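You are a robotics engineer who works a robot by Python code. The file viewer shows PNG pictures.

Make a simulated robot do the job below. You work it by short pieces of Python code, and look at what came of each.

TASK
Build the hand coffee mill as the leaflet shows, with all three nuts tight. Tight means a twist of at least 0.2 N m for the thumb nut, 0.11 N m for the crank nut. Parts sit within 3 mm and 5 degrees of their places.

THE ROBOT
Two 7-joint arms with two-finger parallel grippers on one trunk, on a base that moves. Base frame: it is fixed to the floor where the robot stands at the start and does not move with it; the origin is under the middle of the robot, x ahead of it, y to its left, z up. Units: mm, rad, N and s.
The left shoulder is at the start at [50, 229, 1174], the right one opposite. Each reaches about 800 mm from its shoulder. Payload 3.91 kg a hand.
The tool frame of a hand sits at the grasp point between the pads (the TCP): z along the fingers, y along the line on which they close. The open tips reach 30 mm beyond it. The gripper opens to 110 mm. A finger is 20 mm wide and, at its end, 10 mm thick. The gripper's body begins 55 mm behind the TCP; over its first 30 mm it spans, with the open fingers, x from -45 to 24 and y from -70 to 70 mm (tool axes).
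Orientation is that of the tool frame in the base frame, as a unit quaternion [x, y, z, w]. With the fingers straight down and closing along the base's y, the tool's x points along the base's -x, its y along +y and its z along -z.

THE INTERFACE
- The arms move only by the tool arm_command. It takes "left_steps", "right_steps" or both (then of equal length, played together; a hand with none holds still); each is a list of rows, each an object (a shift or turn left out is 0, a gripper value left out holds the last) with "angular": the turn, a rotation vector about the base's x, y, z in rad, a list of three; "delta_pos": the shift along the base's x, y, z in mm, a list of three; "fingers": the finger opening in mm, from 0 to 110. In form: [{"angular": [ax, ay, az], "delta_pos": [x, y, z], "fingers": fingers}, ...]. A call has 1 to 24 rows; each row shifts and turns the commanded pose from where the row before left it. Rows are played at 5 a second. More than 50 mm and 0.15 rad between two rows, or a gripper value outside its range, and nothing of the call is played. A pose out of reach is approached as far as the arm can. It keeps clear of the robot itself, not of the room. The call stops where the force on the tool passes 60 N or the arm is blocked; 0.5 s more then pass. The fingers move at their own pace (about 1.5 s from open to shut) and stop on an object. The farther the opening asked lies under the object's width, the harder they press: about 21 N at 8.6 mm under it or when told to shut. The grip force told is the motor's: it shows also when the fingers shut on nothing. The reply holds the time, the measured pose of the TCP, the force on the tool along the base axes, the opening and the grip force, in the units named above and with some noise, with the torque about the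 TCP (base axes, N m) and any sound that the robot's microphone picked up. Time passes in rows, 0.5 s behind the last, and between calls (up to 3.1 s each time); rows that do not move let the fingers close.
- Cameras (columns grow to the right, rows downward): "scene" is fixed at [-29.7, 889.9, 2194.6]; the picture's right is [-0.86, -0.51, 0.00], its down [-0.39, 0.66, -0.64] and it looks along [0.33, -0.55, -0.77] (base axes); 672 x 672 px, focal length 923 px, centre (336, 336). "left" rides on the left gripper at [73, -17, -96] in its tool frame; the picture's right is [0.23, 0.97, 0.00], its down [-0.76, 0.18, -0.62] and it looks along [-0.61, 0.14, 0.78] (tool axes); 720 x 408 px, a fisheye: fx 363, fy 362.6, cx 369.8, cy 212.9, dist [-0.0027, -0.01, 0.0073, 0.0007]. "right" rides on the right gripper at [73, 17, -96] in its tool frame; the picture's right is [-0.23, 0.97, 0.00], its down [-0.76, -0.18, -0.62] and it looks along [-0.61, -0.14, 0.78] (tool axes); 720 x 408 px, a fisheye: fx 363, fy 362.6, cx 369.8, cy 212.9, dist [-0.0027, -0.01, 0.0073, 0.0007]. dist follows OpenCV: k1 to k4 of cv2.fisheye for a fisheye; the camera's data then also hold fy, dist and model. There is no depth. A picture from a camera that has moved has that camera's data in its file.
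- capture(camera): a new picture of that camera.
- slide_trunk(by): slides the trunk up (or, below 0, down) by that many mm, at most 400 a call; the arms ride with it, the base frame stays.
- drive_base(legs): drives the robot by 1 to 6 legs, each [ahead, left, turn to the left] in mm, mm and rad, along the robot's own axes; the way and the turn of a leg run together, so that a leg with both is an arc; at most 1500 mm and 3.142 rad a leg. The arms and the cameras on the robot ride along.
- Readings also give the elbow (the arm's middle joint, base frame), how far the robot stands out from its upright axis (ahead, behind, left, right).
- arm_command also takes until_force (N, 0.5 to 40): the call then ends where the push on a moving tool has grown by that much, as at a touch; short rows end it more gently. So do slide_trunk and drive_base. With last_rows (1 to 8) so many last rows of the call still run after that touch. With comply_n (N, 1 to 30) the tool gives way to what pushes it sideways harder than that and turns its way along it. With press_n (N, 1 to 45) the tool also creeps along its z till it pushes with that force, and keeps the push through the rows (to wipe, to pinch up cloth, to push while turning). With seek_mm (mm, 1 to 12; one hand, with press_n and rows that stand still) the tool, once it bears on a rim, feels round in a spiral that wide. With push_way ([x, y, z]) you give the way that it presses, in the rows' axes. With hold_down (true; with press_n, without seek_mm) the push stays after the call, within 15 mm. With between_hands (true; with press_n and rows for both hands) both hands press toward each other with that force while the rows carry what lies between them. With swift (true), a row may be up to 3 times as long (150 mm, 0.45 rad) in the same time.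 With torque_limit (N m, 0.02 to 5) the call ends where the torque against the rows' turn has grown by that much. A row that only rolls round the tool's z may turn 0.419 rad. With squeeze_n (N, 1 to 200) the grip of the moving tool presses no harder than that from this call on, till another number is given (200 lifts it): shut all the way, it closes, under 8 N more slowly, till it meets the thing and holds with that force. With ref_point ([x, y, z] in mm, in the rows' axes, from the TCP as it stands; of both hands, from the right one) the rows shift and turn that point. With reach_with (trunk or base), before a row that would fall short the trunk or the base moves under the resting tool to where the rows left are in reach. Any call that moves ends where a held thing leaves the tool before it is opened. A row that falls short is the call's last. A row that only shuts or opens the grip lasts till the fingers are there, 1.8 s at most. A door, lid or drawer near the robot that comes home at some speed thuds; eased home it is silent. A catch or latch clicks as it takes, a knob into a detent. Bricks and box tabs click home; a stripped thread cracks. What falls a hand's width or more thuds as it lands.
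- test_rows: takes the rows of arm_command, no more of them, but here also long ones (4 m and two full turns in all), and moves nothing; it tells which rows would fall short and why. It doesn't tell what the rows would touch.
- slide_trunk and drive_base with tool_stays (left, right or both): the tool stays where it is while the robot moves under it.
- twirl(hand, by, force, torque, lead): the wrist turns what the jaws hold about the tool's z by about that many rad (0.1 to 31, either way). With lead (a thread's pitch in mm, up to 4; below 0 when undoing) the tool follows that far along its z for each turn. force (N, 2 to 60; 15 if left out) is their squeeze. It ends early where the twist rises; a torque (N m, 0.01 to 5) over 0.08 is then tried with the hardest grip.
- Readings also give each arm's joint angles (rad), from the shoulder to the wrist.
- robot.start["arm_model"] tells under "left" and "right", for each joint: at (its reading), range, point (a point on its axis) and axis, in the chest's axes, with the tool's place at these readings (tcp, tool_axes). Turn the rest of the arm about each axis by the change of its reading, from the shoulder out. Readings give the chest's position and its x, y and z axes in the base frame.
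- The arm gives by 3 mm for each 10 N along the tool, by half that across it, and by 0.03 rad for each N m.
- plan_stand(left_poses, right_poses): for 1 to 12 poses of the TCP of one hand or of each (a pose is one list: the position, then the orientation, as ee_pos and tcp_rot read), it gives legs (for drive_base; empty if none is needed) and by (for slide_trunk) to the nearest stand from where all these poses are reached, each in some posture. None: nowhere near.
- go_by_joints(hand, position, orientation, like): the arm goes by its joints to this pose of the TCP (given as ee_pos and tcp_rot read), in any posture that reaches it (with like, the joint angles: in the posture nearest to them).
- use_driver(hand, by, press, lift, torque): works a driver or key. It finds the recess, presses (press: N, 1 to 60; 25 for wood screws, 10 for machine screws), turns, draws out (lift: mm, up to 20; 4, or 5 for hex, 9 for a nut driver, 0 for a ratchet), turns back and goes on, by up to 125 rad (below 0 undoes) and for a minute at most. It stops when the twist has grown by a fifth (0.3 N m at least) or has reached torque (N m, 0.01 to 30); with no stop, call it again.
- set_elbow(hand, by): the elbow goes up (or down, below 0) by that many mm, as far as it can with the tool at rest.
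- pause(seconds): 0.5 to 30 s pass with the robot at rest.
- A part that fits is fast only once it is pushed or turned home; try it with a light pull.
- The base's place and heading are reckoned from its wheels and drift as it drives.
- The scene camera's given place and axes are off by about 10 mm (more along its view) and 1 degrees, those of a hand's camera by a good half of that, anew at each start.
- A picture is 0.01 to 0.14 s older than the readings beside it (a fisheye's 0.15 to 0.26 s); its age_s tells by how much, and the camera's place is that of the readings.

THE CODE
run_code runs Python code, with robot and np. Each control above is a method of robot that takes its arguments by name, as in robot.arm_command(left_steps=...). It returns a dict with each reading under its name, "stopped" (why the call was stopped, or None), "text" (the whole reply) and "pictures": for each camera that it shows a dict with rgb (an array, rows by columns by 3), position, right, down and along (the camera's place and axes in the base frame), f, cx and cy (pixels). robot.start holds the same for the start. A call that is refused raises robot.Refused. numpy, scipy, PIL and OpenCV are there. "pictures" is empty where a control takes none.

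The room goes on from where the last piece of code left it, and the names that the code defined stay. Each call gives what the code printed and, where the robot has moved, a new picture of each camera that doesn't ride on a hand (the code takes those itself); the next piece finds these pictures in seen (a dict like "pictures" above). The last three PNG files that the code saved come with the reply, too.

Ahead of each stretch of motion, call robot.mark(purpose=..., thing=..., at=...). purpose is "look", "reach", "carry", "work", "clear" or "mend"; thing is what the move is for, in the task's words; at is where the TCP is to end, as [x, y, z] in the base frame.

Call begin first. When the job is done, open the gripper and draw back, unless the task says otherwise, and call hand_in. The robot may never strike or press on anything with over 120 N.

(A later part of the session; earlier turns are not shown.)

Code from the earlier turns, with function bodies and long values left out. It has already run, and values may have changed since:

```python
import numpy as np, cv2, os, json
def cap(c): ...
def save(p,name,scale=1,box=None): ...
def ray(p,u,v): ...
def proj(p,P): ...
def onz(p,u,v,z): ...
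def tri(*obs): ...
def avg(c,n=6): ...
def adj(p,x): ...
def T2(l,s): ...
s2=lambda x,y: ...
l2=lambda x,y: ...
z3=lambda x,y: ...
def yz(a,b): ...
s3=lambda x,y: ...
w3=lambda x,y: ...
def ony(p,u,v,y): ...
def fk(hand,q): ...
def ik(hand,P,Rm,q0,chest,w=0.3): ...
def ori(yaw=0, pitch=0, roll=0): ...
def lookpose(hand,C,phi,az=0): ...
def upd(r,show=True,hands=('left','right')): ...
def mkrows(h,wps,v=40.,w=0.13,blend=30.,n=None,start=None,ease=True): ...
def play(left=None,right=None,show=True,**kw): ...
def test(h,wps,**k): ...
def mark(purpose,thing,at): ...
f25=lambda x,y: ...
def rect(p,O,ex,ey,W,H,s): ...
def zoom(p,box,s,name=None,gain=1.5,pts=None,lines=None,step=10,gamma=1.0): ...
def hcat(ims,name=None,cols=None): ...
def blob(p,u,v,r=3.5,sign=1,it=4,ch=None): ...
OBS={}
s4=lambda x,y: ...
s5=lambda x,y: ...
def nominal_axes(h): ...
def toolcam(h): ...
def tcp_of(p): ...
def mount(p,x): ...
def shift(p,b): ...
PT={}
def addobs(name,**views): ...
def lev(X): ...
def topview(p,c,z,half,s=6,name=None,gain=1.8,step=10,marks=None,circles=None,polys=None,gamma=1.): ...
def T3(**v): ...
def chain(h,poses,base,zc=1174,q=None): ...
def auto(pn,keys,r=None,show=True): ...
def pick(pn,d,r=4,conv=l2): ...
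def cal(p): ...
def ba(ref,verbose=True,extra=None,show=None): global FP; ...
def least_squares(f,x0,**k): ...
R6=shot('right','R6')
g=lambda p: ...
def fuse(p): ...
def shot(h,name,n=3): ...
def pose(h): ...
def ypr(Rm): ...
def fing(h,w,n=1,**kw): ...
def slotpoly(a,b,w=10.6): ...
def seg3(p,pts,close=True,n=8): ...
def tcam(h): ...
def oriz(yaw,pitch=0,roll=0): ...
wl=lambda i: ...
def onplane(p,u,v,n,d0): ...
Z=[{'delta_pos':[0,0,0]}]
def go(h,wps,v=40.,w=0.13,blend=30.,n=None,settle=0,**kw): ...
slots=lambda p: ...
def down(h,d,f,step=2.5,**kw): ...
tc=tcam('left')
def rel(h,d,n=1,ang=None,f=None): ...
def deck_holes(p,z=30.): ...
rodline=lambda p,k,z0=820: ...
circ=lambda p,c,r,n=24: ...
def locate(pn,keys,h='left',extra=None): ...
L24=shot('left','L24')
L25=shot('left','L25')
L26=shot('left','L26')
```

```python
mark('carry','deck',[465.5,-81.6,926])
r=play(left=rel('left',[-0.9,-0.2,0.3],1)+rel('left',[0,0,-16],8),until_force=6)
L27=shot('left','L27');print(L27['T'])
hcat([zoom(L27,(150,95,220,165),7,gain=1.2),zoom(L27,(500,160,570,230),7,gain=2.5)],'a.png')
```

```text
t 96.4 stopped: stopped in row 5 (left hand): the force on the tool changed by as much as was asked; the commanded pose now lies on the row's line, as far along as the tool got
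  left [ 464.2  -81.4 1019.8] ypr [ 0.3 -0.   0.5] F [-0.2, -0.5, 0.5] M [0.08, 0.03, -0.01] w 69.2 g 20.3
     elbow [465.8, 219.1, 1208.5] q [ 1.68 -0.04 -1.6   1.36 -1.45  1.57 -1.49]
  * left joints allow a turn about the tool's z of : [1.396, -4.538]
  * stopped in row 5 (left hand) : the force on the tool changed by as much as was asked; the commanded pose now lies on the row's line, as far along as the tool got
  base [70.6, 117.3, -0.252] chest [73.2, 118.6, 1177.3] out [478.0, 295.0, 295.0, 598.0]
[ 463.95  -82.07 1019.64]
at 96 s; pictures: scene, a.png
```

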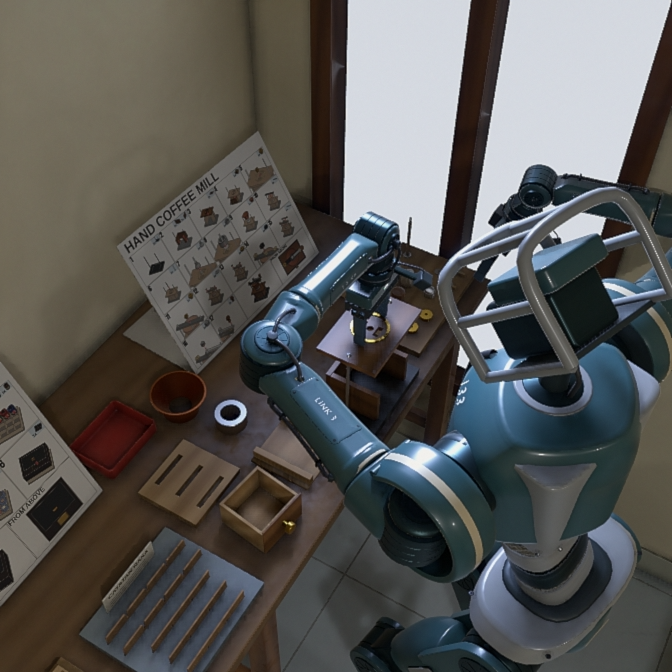

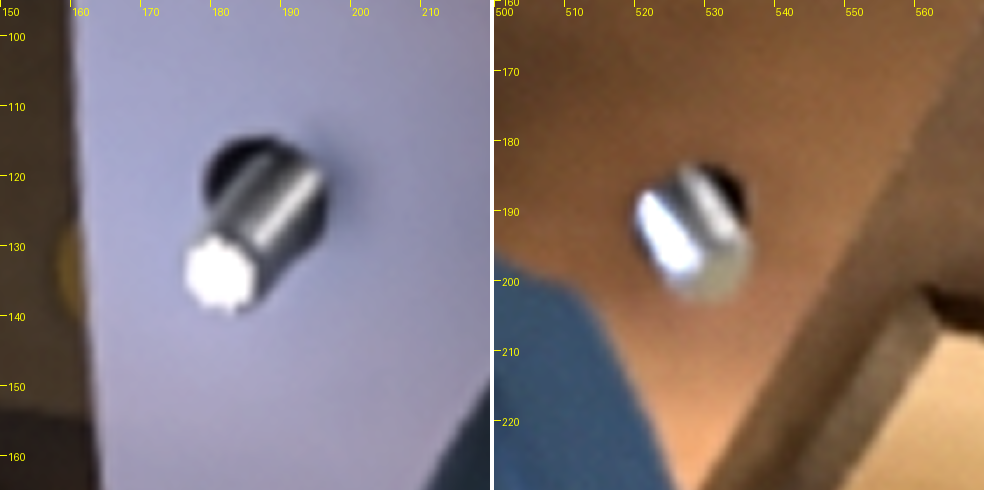

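```python
r=play(left=rel('left',[1.0,0,0],5,ang=[np.radians(-0.3),0,0])+Z*5,press_n=3)
L28=shot('left','L28');print(L28['T'])
hcat([zoom(L28,(130,95,220,185),5,gain=1.2),zoom(L28,(500,160,590,250),5,gain=2.5)],'a.png')
```

```text
t 98.6 stopped: None
  left [ 464.7  -80.8 1006.9] ypr [ 0.3 -0.2 -0. ] F [0.3, 0.8, -1.9] M [0.01, 0.01, -0.01] w 69.2 g 20.9
     elbow [470.1, 219.1, 1205.7] q [ 1.66 -0.03 -1.62  1.36 -1.47  1.55 -1.49]
  * left_mean force : [-0.32, 0.01, -1.56]
  * right_mean force : [0.02, 0.08, 0.07]
  * left joints allow a turn about the tool's z of : [1.396, -4.538]
  base [70.6, 117.3, -0.252] chest [73.2, 118.5, 1177.4] out [479.0, 295.0, 295.0, 598.0]
[ 466.22  -80.93 1007.79]
at 99 s; pictures: scene, a.png
```

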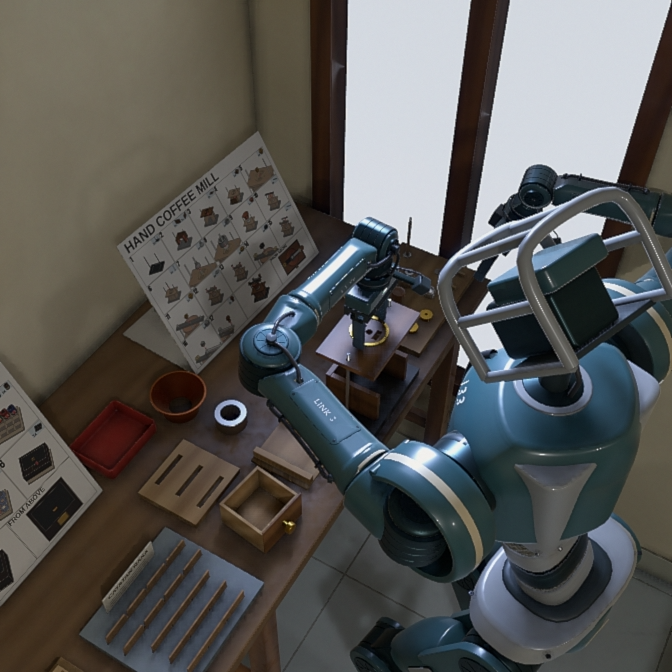

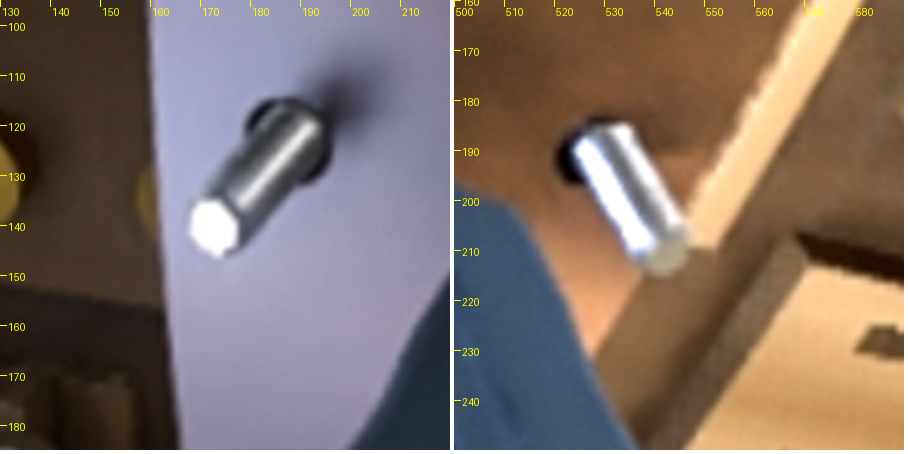

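```python
r=play(left=rel('left',[0,0,-88],18),until_force=8)
L29=shot('left','L29');print(L29['T'])
save(L29,'l.png',1.5)
```

```text
t 102.8 stopped: stopped in row 18 (left hand): the force on the tool changed by as much as was asked; the commanded pose now lies on the row's line, as far along as the tool got
  left [465.8 -81.9 928.8] ypr [ 0.3 -0.1 -0.1] F [-0.3, 0.9, -0.2] M [-0.02, 0.02, 0.03] w 69.2 g 20.5
     elbow [468.9, 214.3, 1161.7] q [ 1.54 -0.04 -1.71  1.35 -1.57  1.43 -1.49]
  * left joints allow a turn about the tool's z of : [1.396, -4.363]
  * stopped in row 18 (left hand) : the force on the tool changed by as much as was asked; the commanded pose now lies on the row's line, as far along as the tool got
  base [70.6, 117.3, -0.252] chest [73.2, 118.6, 1177.3] out [479.0, 295.0, 295.0, 598.0]
[466.08 -81.97 929.91]
at 103 s; pictures: scene, l.png
```

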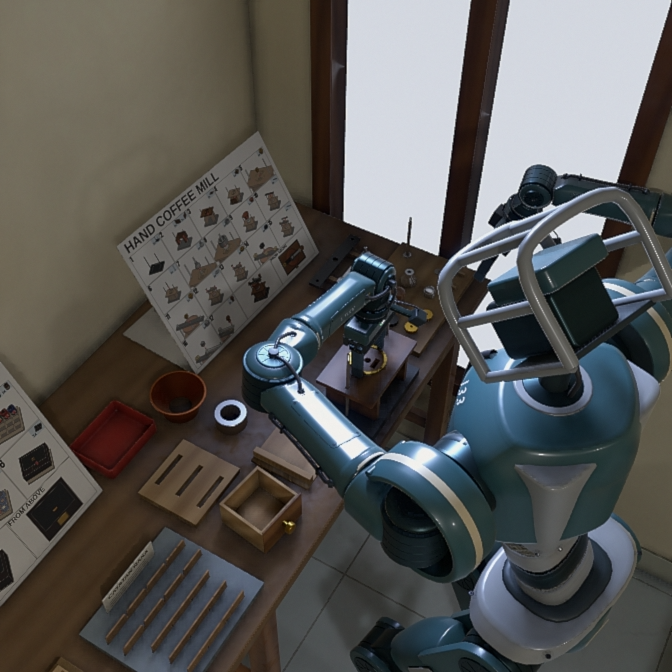

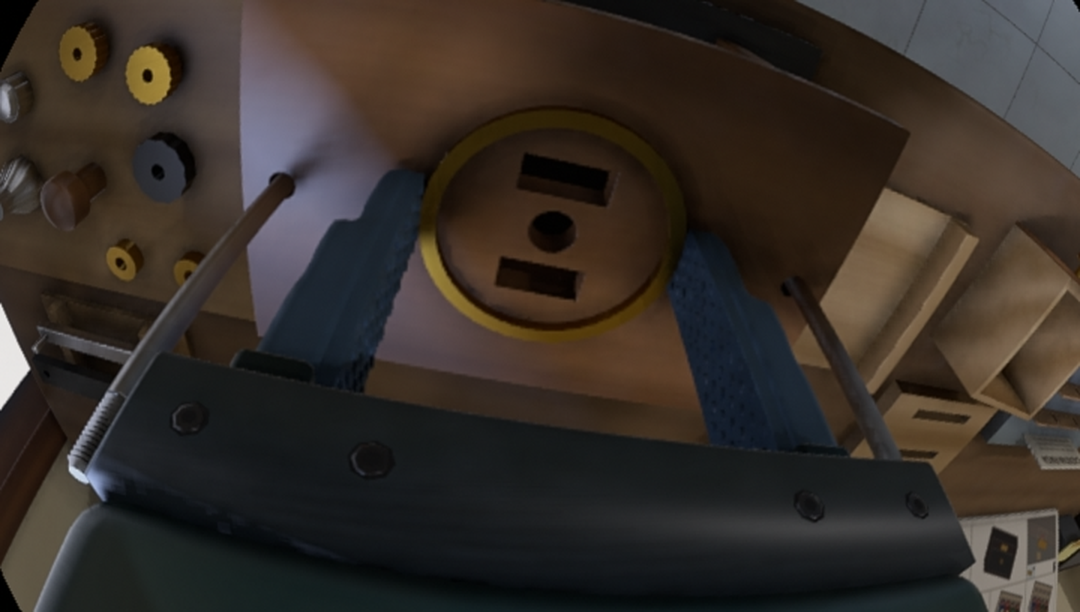

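```python
mark('clear','deck',[400,-81,950])
fing('left',82,show=False)
for k in('c_dBL','c_dBR','c_dFL','c_dFRb','c_dknob'): print(k,PT[k])
mark('reach','drawer',[457,252,858])
go('left',[([462,-81.8,945],None,82),([392,-70,950],None,82),([392,60,950],ori(-3),110),([456,252,940],ori(-7.3),110),([456,252,915],None)],v=40,settle=2)
L30=shot('left','L30');p=cal(L30);print(L30['T'],ypr(L30['R']))
zoom(L30,(150,0,600,300),4,'a.png',gain=1.5,pts=[proj(p,PT[k]) for k in('c_dBL','c_dBR','c_dFL','c_dFRb','c_dknob')],step=20)
S6=shot('scene','S6',5);zoom(S6,(300,310,430,445),6,'b.png',gain=2.2)
```

```text
c_dBL [541.5  288.94 857.53]
c_dBR [529.6  192.33 857.86]
c_dFL [444.39 302.32 866.23]
c_dFRb [431.98 206.55 797.94]
c_dknob [422.85 254.84 836.7 ]
t 106.8 stopped: None
  left [454.4 251.6 909.9] ypr [-7.2  0.2 -0. ] F [-0.7, 0.5, -0.3] M [-0.04, -0.01, 0.01] w 110.2 g 0.1
     elbow [406.2, 539.0, 1172.4] q [ 1.59  1.07 -1.88  2.27 -1.75  1.34 -1.8 ]
  * left_mean force : [-0.05, -0.43, -0.56]
  * right_mean force : [-0.42, -0.13, -0.11]
  * left joints allow a turn about the tool's z of : [1.222, -4.712]
  base [70.6, 117.3, -0.252] chest [72.2, 118.8, 1176.4] out [435.0, 295.0, 556.0, 598.0]
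[453.99 251.74 909.92] [-7.2   0.26  0.04]
at 107 s; pictures: scene, a.png, b.png
```

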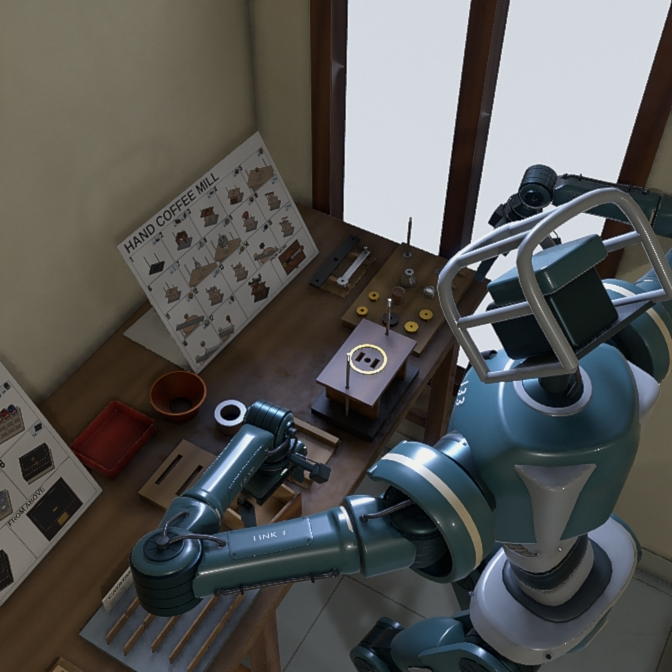

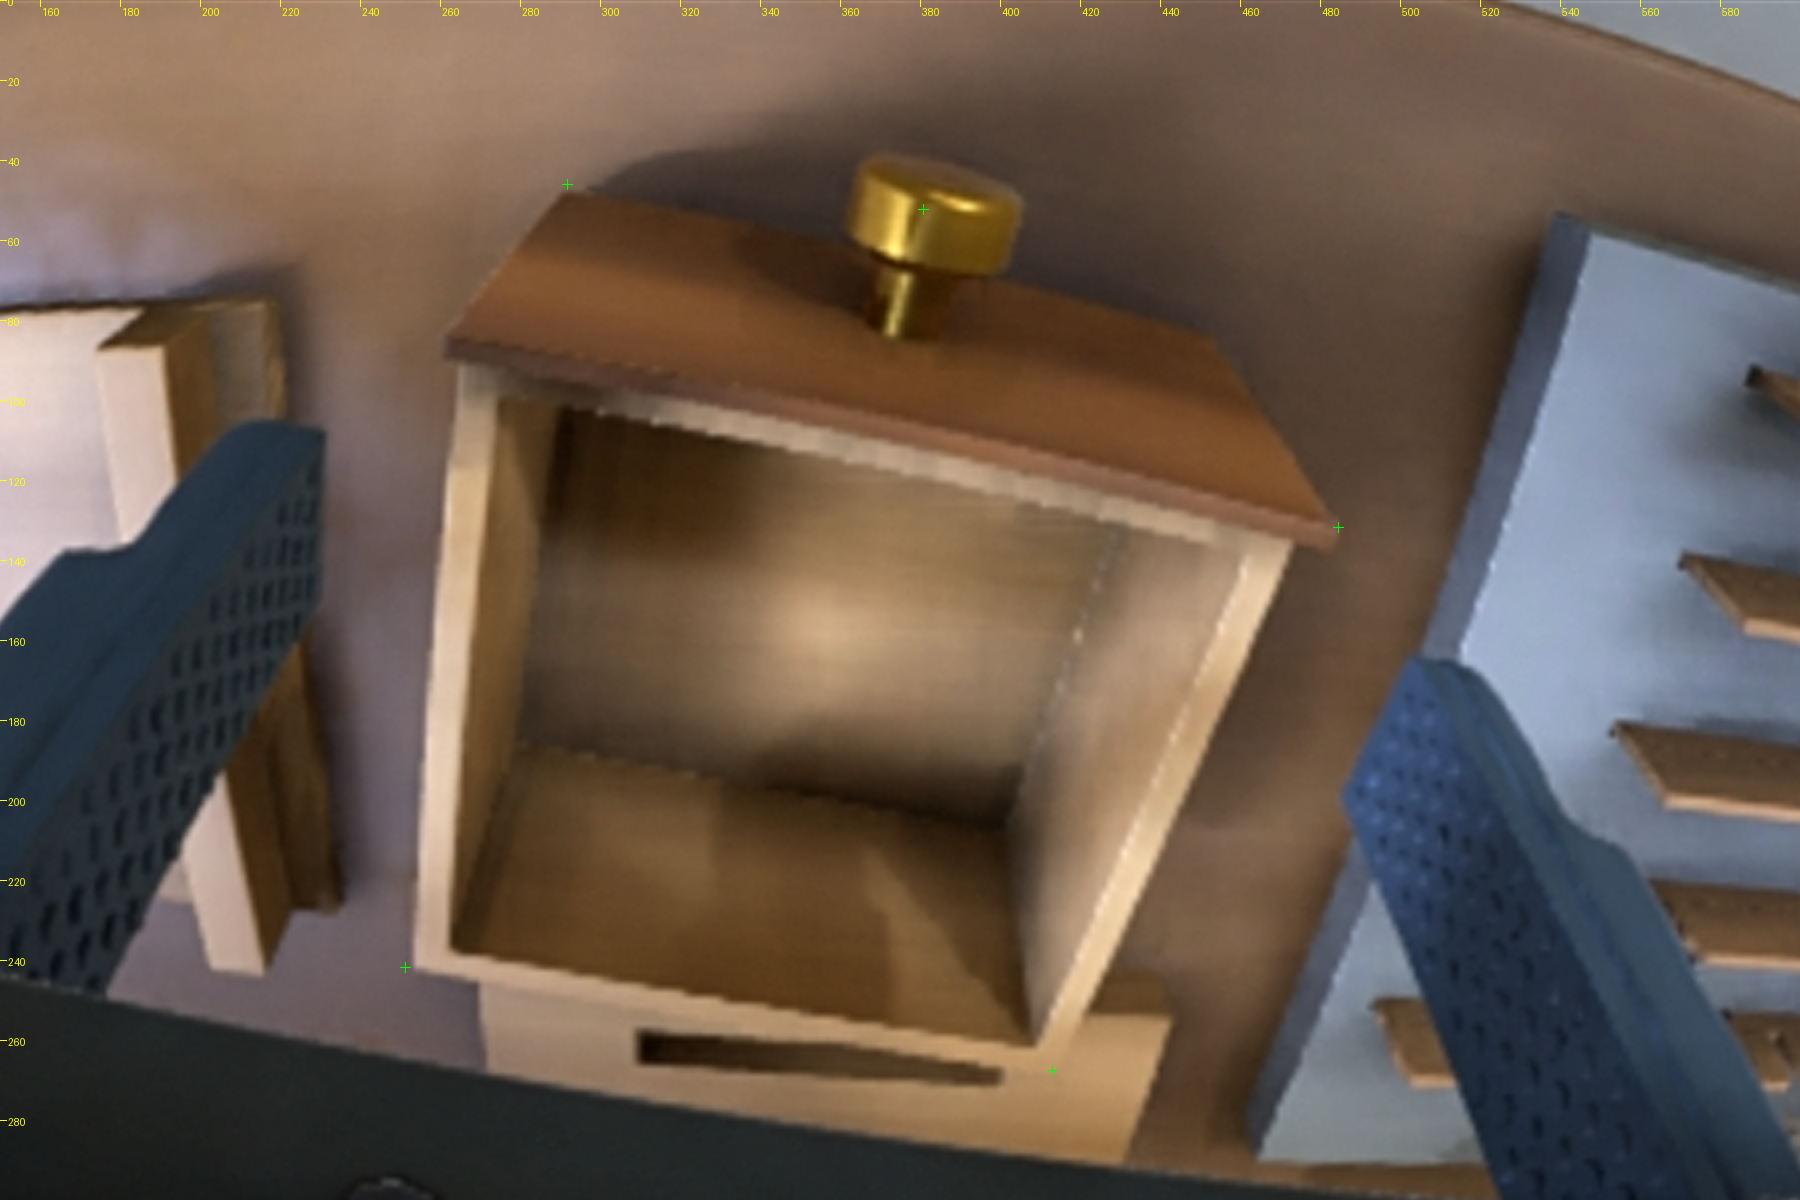

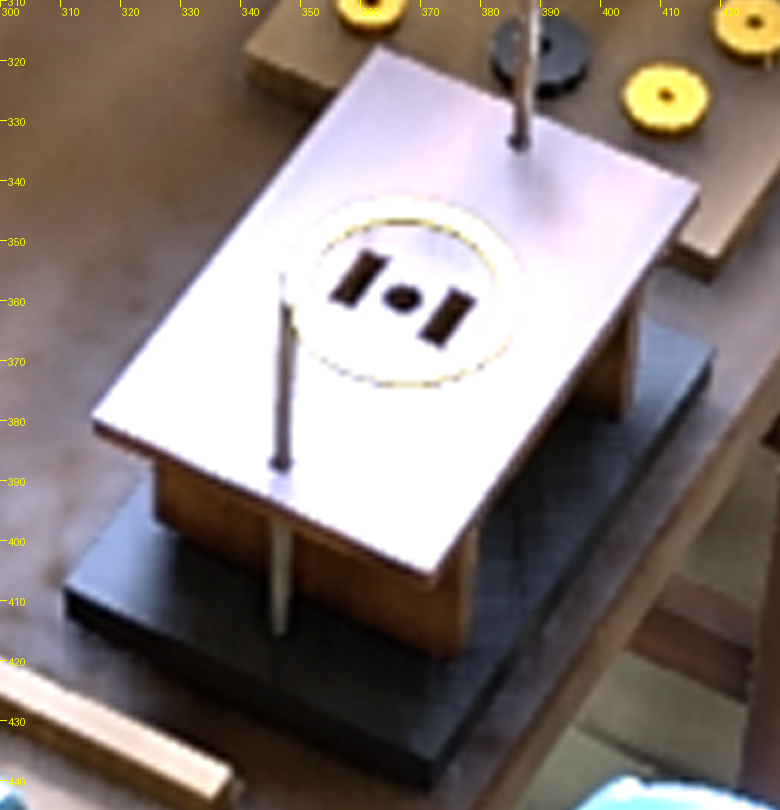

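```python
for nm,uv,z in (('BR',(253.3,241.7),858),('BL',(413.5,267.5),858),('FR',(264.5,91),858),('FL',(473.5,134.5),858),('pR',(262,83.5),866.5),('pRb',(261,89),866.5),('pL',(484.8,131.5),866.5),('pLb',(483,137),866.5),('botR',(291,48),799),('botL',(453.5,85),799)):
    X=onz(p,*uv,z);print(nm,X,L30['R'].inv().apply(X-L30['T']))
```

```text
BR [529.09 193.55 858.  ] [-82.04 -48.36  51.51]
BL [540.9  288.97 858.  ] [-81.81  47.79  51.58]
FR [438.59 205.32 858.  ] [  9.22 -48.02  51.93]
FL [450.2  300.77 858.  ] [ 9.66 48.14 52.  ]
pR [432.16 206.46 866.5 ] [ 15.78 -47.69  43.46]
pRb [434.59 205.99 866.5 ] [ 13.31 -47.85  43.45]
pL [444.13 302.22 866.5 ] [15.9  48.82 43.53]
pLb [446.91 302.13 866.5 ] [13.13 49.08 43.52]
botR [432.91 206.23 799.  ] [ 14.7  -47.87 110.96]
botL [445.62 303.29 799.  ] [ 14.25  50.01 111.03]
at 107 s; pictures: none, as the robot has not moved
```

```python
play(left=rel('left',[0.7,0,-52],4),show=False)
fing('left',0)
L31=shot('left','L31');G4=(L31['T'],L31['R']);print(G4[0],ypr(G4[1]))
Rd=oriz(0.3,ypr(G4[1])[1],ypr(G4[1])[2])
zd=G4[0][2]+21.5
wps=[(G4[0]+[0,0,42],None),([405,120,zd+20],Rd),([325,65,zd+15],None),([313,10,zd+12],None),([313,-81.5,zd+8],None)]
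test('left',wps,v=36)
zoom(L31,(150,0,600,300),3,'a.png',gain=1.5,step=20)
```

```text
t 109.1 stopped: None
  left [454.8 253.  860.9] ypr [-7.3  0.3 -0. ] F [0.0, 0.3, 0.4] M [-0.01, 0.03, 0.02] w 96.8 g 21.0
     elbow [410.9, 529.8, 1151.6] q [ 1.47  1.04 -1.93  2.2  -1.88  1.25 -1.78]
  * left_mean force : [-0.03, 0.1, 0.18]
  * right_mean force : [0.14, -0.11, -0.25]
  * left joints allow a turn about the tool's z of : [1.222, -4.887]
  base [70.6, 117.3, -0.252] chest [72.3, 118.7, 1176.4] out [435.0, 295.0, 552.0, 598.0]
[454.86 251.98 860.95] [-7.24  0.33 -0.01]
every row is in reach
at 109 s; pictures: scene, a.png
```

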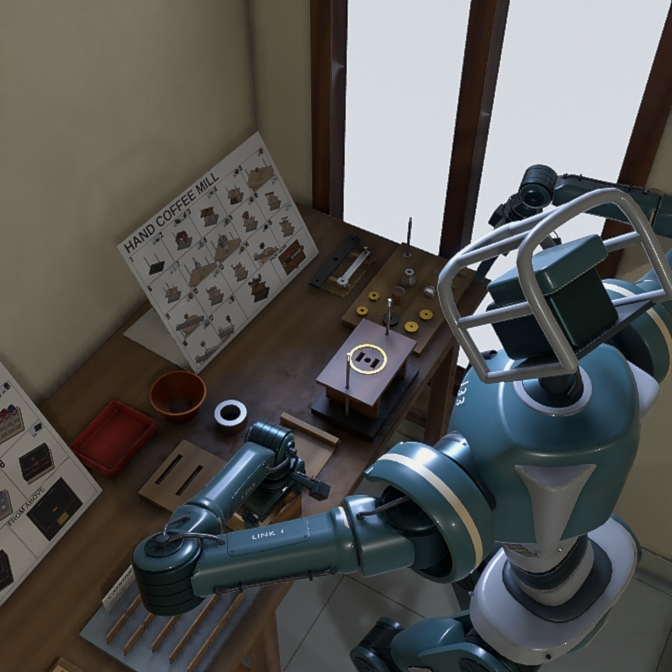

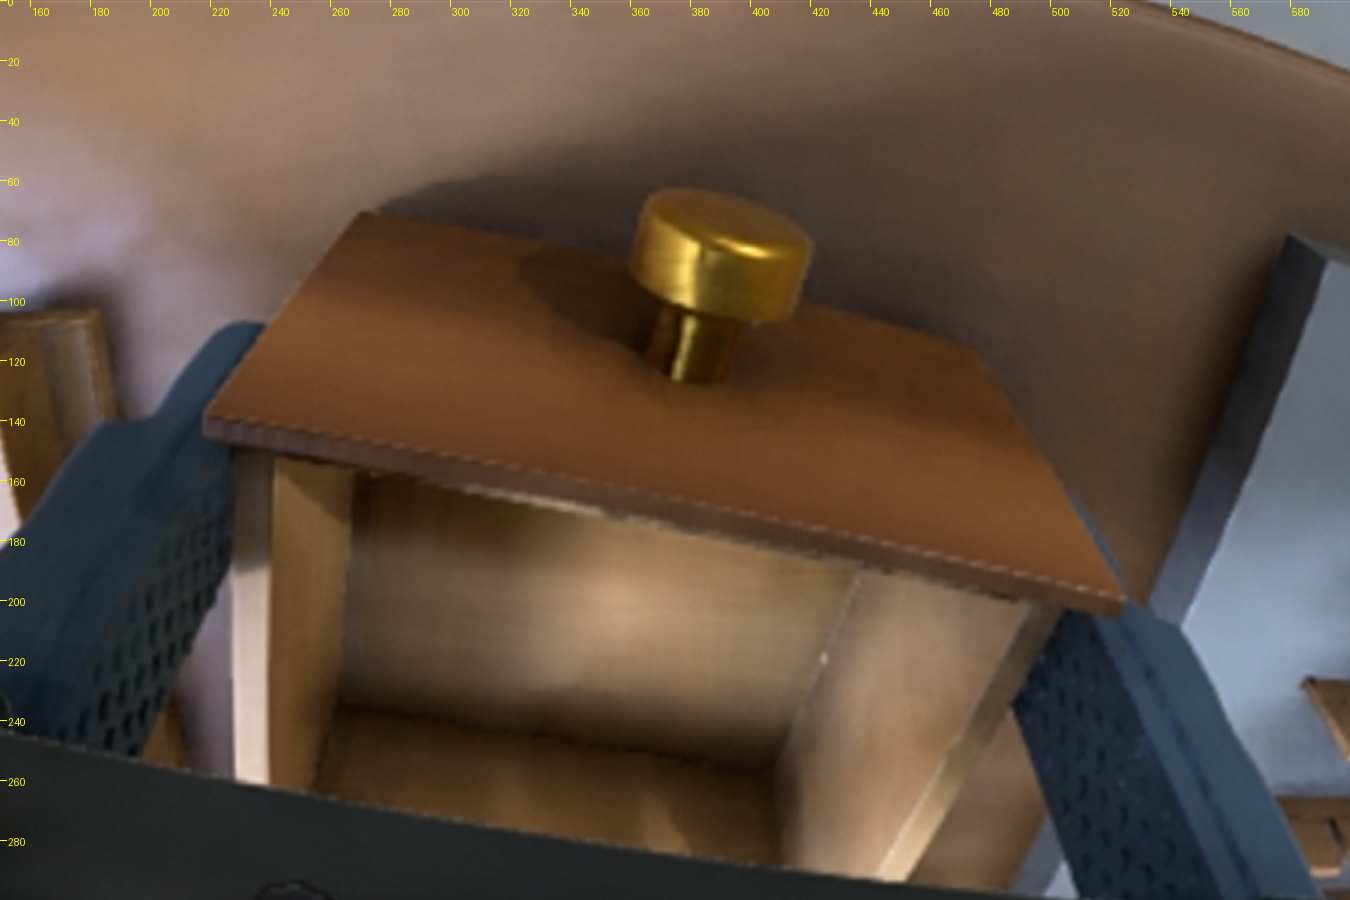

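```python
mark('carry','drawer',[393,-81.4,883])
wps=[(G4[0]+[0,0,44],None),([405,120,905],Rd),([325,65,898],None),([313,10,893],None),([313,-70,888],None),([317,-81.4,887],None)]
go('left',wps,v=34,blend=20,settle=2)
L32=shot('left','L32');p=cal(L32);print(L32['T'],ypr(L32['R']))
zoom(L32,(0,0,720,330),2.5,'a.png',gain=1.8,lines=[seg3(p,[PT[k] for k in('c_pBL','c_pBR','c_pFR','c_pFL')])],step=20)
R7=shot('right','R7');save(R7,'r.png',1.5)
```

```text
t 112.6 stopped: None
  left [315.7 -83.  888. ] ypr [-0.1  0.2 -0.1] F [-0.4, -0.1, -0.8] M [0.03, 0.02, -0.01] w 99.7 g 20.7
     elbow [450.9, 185.5, 1120.9] q [ 1.39 -0.15 -1.75  1.65 -1.76  1.44 -1.05]
  * left_mean force : [-0.26, -0.38, -0.88]
  * right_mean force : [0.13, -0.04, 0.17]
  * left joints allow a turn about the tool's z of : [1.92, -4.363]
  base [70.6, 117.3, -0.252] chest [72.9, 117.8, 1179.8] out [435.0, 295.0, 295.0, 598.0]
[316.61 -83.25 887.92] [-0.15  0.24 -0.11]
at 113 s; pictures: scene, a.png, r.png
```

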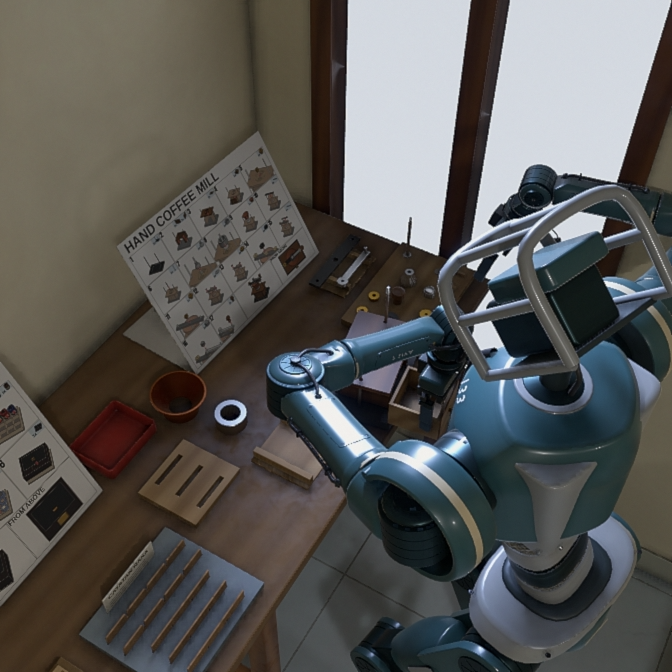

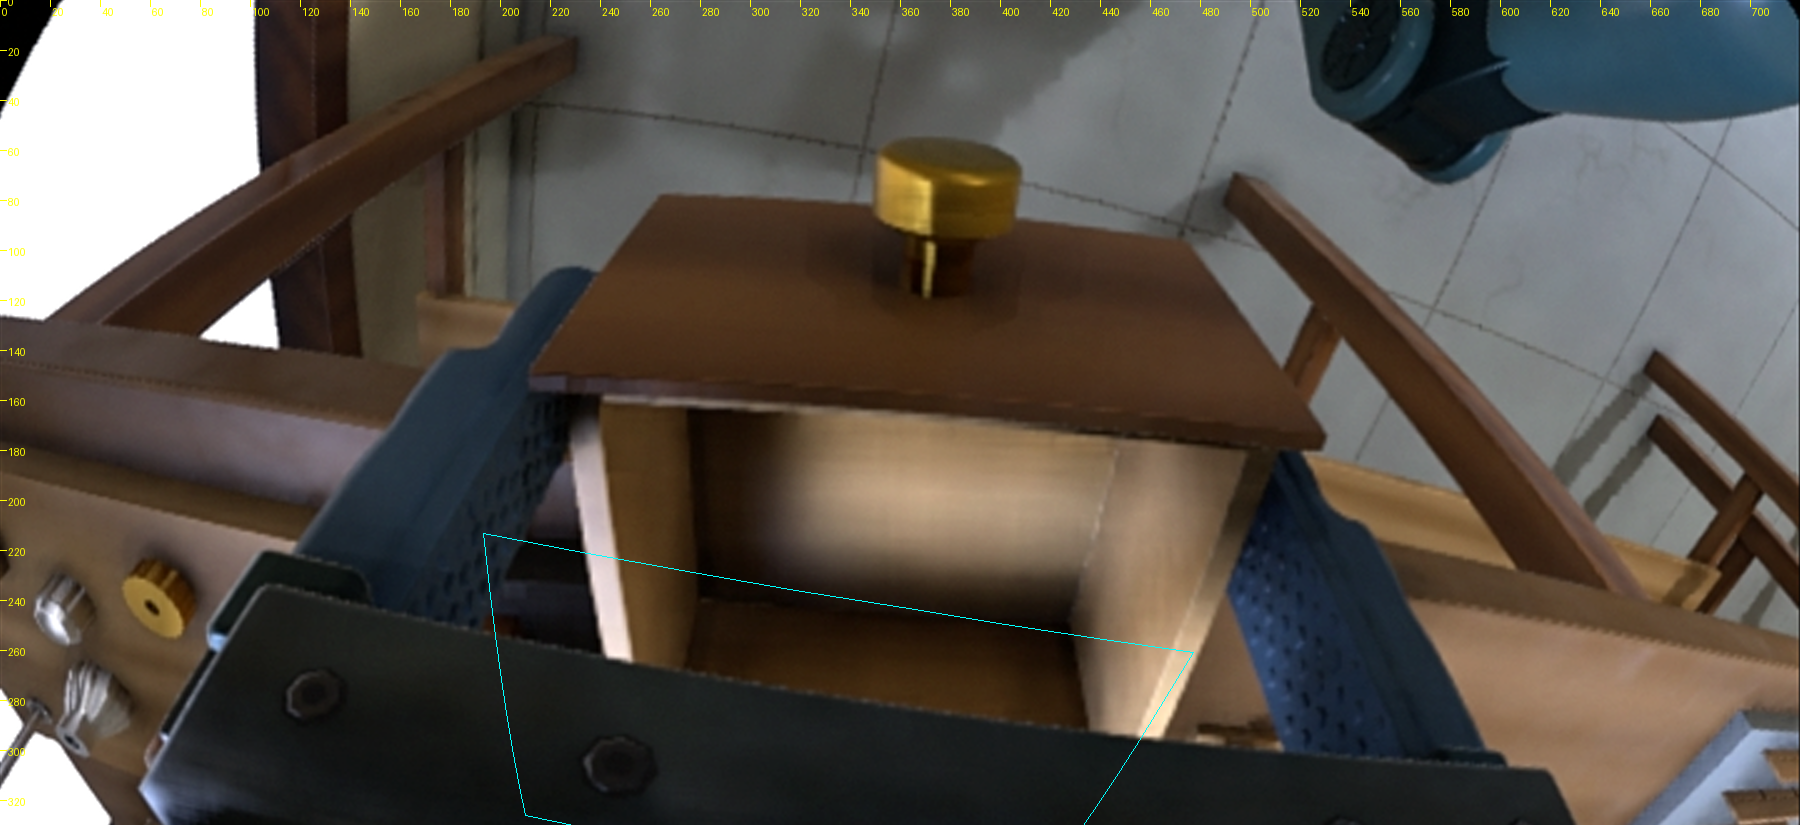

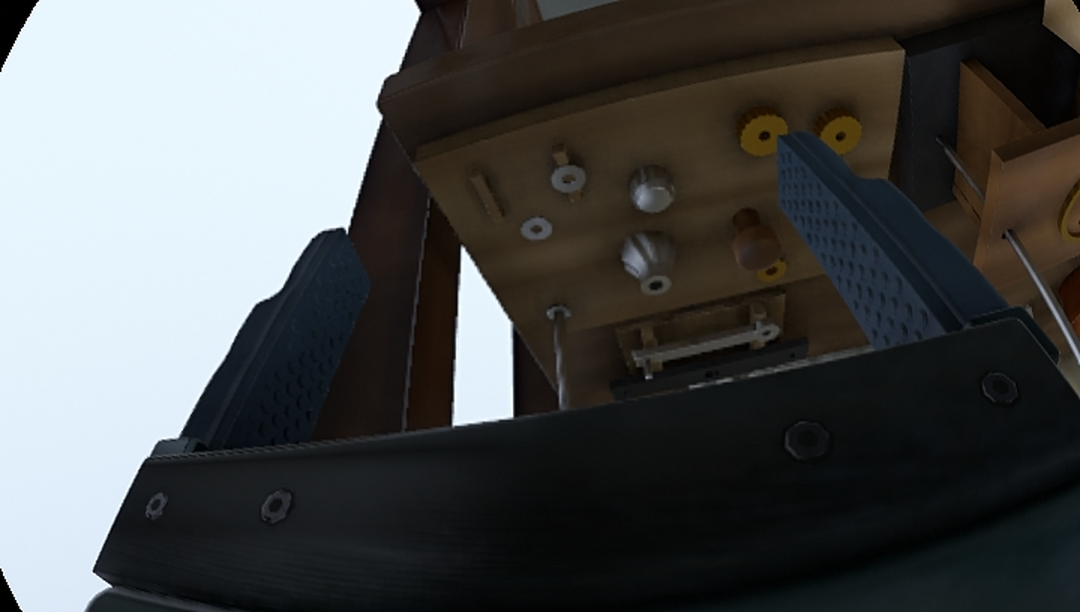

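```python
S7=shot('scene','S7',5)
hcat([zoom(S6,(300,290,460,450),6,gain=1.8),zoom(S7,(300,290,460,450),6,gain=1.8)],'a.png')
hcat([zoom(R6,(540,0,720,250),5,gain=2.5),zoom(R7,(540,0,720,250),5,gain=2.5)],'b.png')
OBS['R7']={};locate('R7',['nut1','w1','w2','cone','hub'],h='right')
print(OBS['R7'],OBS['R6'])
```

```text
R7 read [ 355.  -396.2  975. ] map [ 355.  -395.3  975.4] [ -4.32 -15.19   0.06] rms 0.30
{'nut1': (559.6075188245969, 90.77925258141624), 'w1': (377.89922921593575, 120.2727911713388), 'w2': (357.2429299108764, 152.5042164494482), 'cone': (436.76683226973176, 189.99462592059672), 'hub': (510.53702526014916, 221.71767510567238)} {'nut1': (560.2950643355432, 90.69232857812985), 'w1': (379.18957431614206, 120.19255117343968), 'w2': (357.7205639628892, 152.94894839299954), 'cone': (437.1193375055671, 190.223658288801), 'hub': (511.72858286656657, 221.61776637370315)}
at 113 s; pictures: a.png, b.png
```

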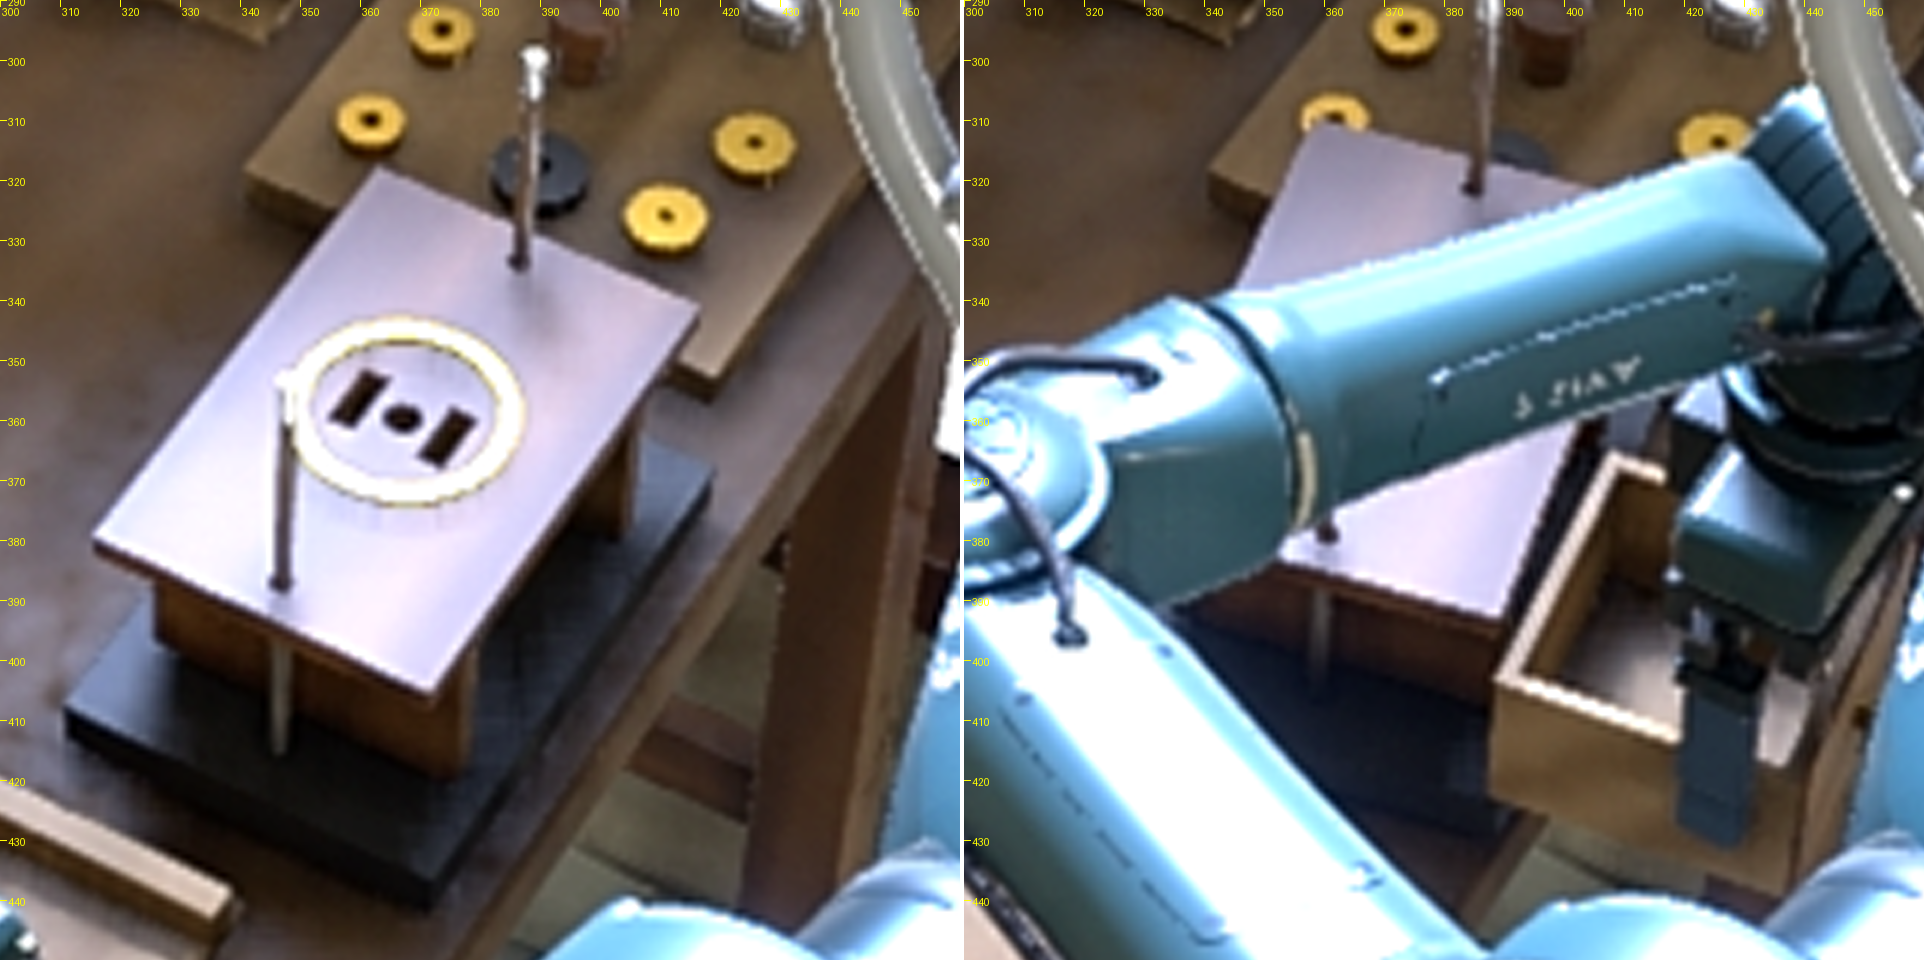

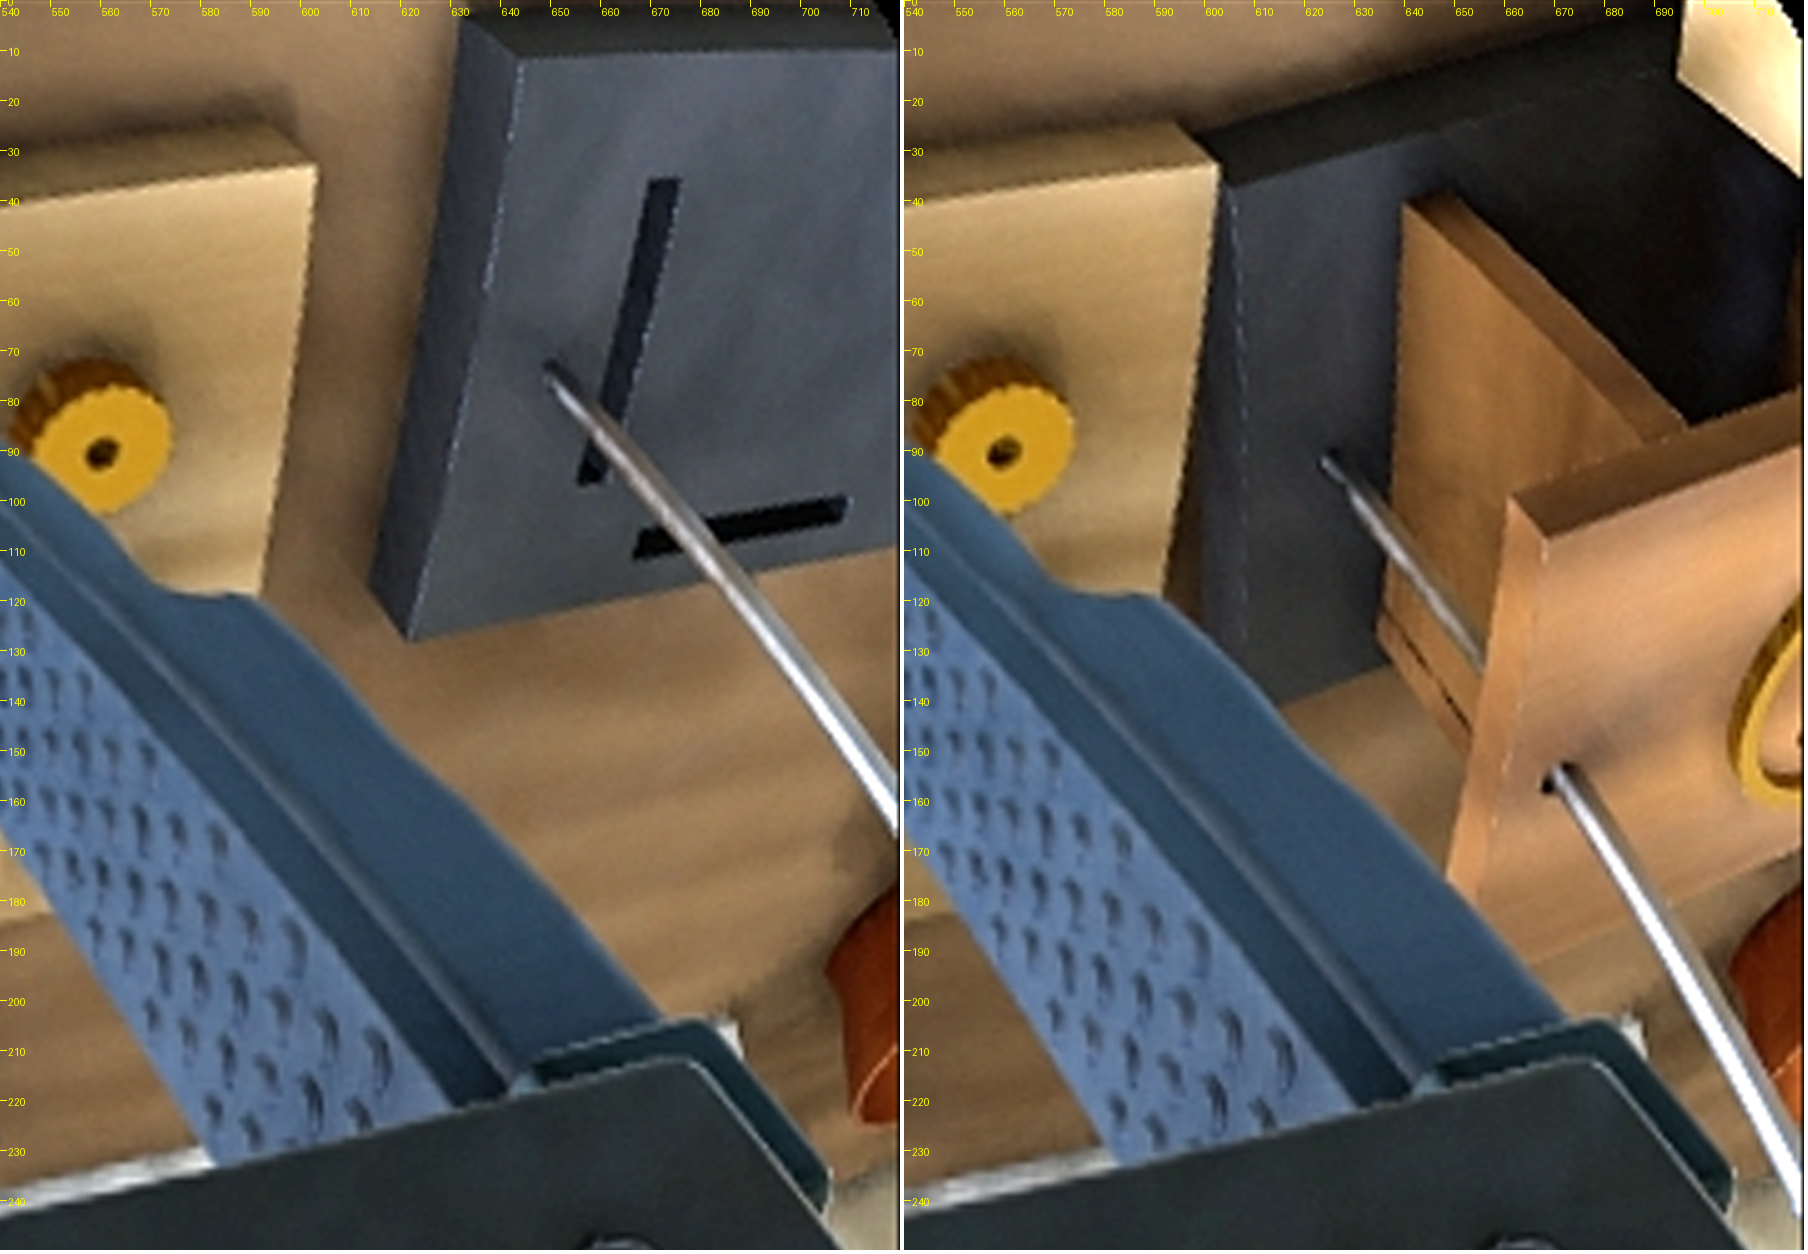

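```python
pS=cal(S7);pR=cal('R7');p6=cal(S6)
zD=899.3
old=[onz(p6,*uv,zD) for uv in((386.4,333.7),(346.6,387),(363,317.5),(371.6,405.3))];print(np.array(old))
new=[onz(pS,*uv,zD) for uv in((384.8,321.3),(360.2,379.3),(358,309.5),(389.3,393))];print(np.array(new))
def fit2(A,B):
    A=np.array(A)[:,:2];B=np.array(B)[:,:2];a=A-A.mean(0);b=B-B.mean(0)
    th=np.arctan2((a[:,0]*b[:,1]-a[:,1]*b[:,0]).sum(),(a*b).sum());Rm=np.array([[np.cos(th),-np.sin(th)],[np.sin(th),np.cos(th)]])
    return th,Rm,B.mean(0)-Rm@A.mean(0),np.abs(a@Rm.T-b).max()
th,Rm2,t2,e=fit2(old,new);print(np.degrees(th),'centre',Rm2@[465.9,-81.6]+t2,e)
print('R7',onz(pR,670.3,155.5,zD),onz(pR,625,92,819.5),onz(pR,605,37.5,819.5),onz(pR,668.5,108,zD))
for nm,uv,z in (('pR',(211.5,149.3),-5.6),('pL',(530.3,173.5),-5.6),('bR',(263.7,77.3),62),('bL',(475,96),62)): print(nm,onz(tc,*uv,z))
for nm,uv,z in (('pR',(218.3,137),-5.6),('pL',(525.5,198.5),-5.6),('bR',(270.3,69.7),62),('bL',(475,116.5),62)): print('before',nm,onz(tc,*uv,z))
print('drawer rear corners',onz(pS,388,403.5,885),onz(pS,408,365,885))
```

```text
[[ 467.04 -156.96  899.3 ]
 [ 466.94   -7.09  899.3 ]
 [ 525.43 -170.42  899.3 ]
 [ 408.38    5.79  899.3 ]]
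[[ 484.86 -183.35  899.3 ]
 [ 454.79  -35.15  899.3 ]
 [ 544.09 -183.78  899.3 ]
 [ 394.69  -34.62  899.3 ]]
11.443542835443763 centre [ 468.47 -108.87] 0.8446322297448035
R7 [ 484.77 -182.96  899.3 ] [ 484.13 -182.07  819.5 ] [ 422.27 -214.38  819.5 ] [ 430.65 -206.42  899.3 ]
pR [ 11.76 -51.07  -5.6 ]
pL [25.51 46.1  -5.6 ]
bR [ 11.8 -51.3  62. ]
bL [25.11 45.72 62.  ]
before pR [ 16.32 -48.91  -5.6 ]
before pL [16.11 49.35 -5.6 ]
before bR [ 15.95 -48.68  62.  ]
before bL [15.07 49.65 62.  ]
drawer rear corners [390.03 -22.7  885.  ] [ 401.  -120.8  885. ]
at 113 s; pictures: none, as the robot has not moved
```

```python
MC=np.array([468.4,-108.7]);MA=np.radians(11.7)
def mill(u,v,z): return np.array([MC[0]+u*np.cos(MA)-v*np.sin(MA),MC[1]+u*np.sin(MA)+v*np.cos(MA),z])
hy=np.degrees(MA)-7.9;Rd=oriz(hy,0.25,-0.05)
def dtcp(fu,z): 
    return mill(fu,0,z)-Rd.apply([18.55,-2.65,0])*[1,1,0]
print(dtcp(-166,886),dtcp(-101,886))
test('left',[(dtcp(-166,886),Rd),(dtcp(-101,886),Rd)],v=15,blend=2)
test('left',[(dtcp(-166,886),Rd),(mill(-140,0,886),oriz(11.7)),(mill(-85,0,880),oriz(11.7))],v=15,blend=2)
chain('left',[('a',dtcp(-166,886),Rd),('b',dtcp(-101,886),Rd),('c',mill(-135,0,880),oriz(11.7))],(72.9,117.8,-.252),1179)
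```

```text
[ 324.18 -138.49  886.  ] [ 387.83 -125.31  886.  ]
every row is in reach
every row is in reach
  a err 0.0 [ 1.37 -0.32 -1.73  1.37 -1.74  1.44 -1.11] elbow [ 421.  144. 1117.] wrist local [ 308. -185. -103.]
  b err 0.0 [ 1.38 -0.23 -1.71  1.3  -1.72  1.43 -1.27] elbow [ 439.  168. 1121.] wrist local [ 366. -156. -103.]
  c err 0.0 [ 1.35 -0.31 -1.73  1.35 -1.75  1.44 -1.  ] elbow [ 424.  148. 1114.] wrist local [ 318. -180. -109.]
at 113 s; pictures: scene
```

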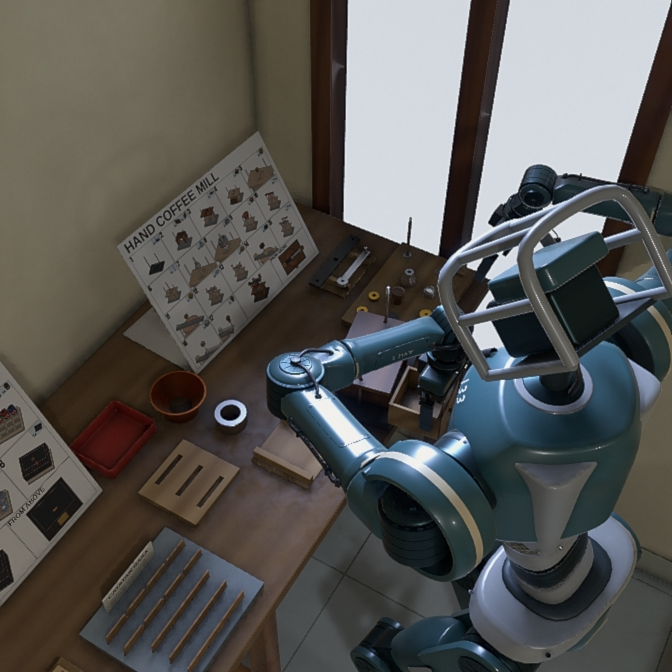

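```python
mark('mend','drawer',dtcp(-165,886))
go('left',[(dtcp(-165,886),Rd)],v=5,until_force=4)
L33=shot('left','L33');R8=shot('right','R8');S8=shot('scene','S8',4)
def inmill(P):
    d=np.array(P)[:2]-MC;return np.array([d@[np.cos(MA),np.sin(MA)],d@[-np.sin(MA),np.cos(MA)],P[2]])
T,Rm=L33['T'],L33['R'];a=np.radians(7.9)
print('front',inmill(T+Rm.apply([18.55,-2.65,62])),'rear',inmill(T+Rm.apply([18.55-97.8*np.cos(a),-2.65+97.8*np.sin(a),62])))
hcat([zoom(R8,(590,0,720,140),6,gain=2.5),zoom(S8,(340,320,470,450),6,gain=1.8)],'a.png')
zoom(L33,(100,40,620,320),3,'b.png',gain=1.8,step=20)
```

```text
t 115.7 stopped: None
  left [ 327.3 -137.6  886.2] ypr [3.9 0.2 0.1] F [0.5, -0.8, -1.0] M [0.01, 0.05, 0.01] w 99.7 g 20.7
     elbow [426.5, 146.3, 1119.2] q [ 1.37 -0.31 -1.73  1.37 -1.74  1.44 -1.11]
  * left joints allow a turn about the tool's z of : [1.92, -4.189]
  base [70.6, 117.3, -0.252] chest [73.0, 117.9, 1179.8] out [435.0, 295.0, 295.0, 598.0]
front [-162.64    0.78  824.45] rear [-64.84   0.93 824.02]
at 116 s; pictures: scene, a.png, b.png
```

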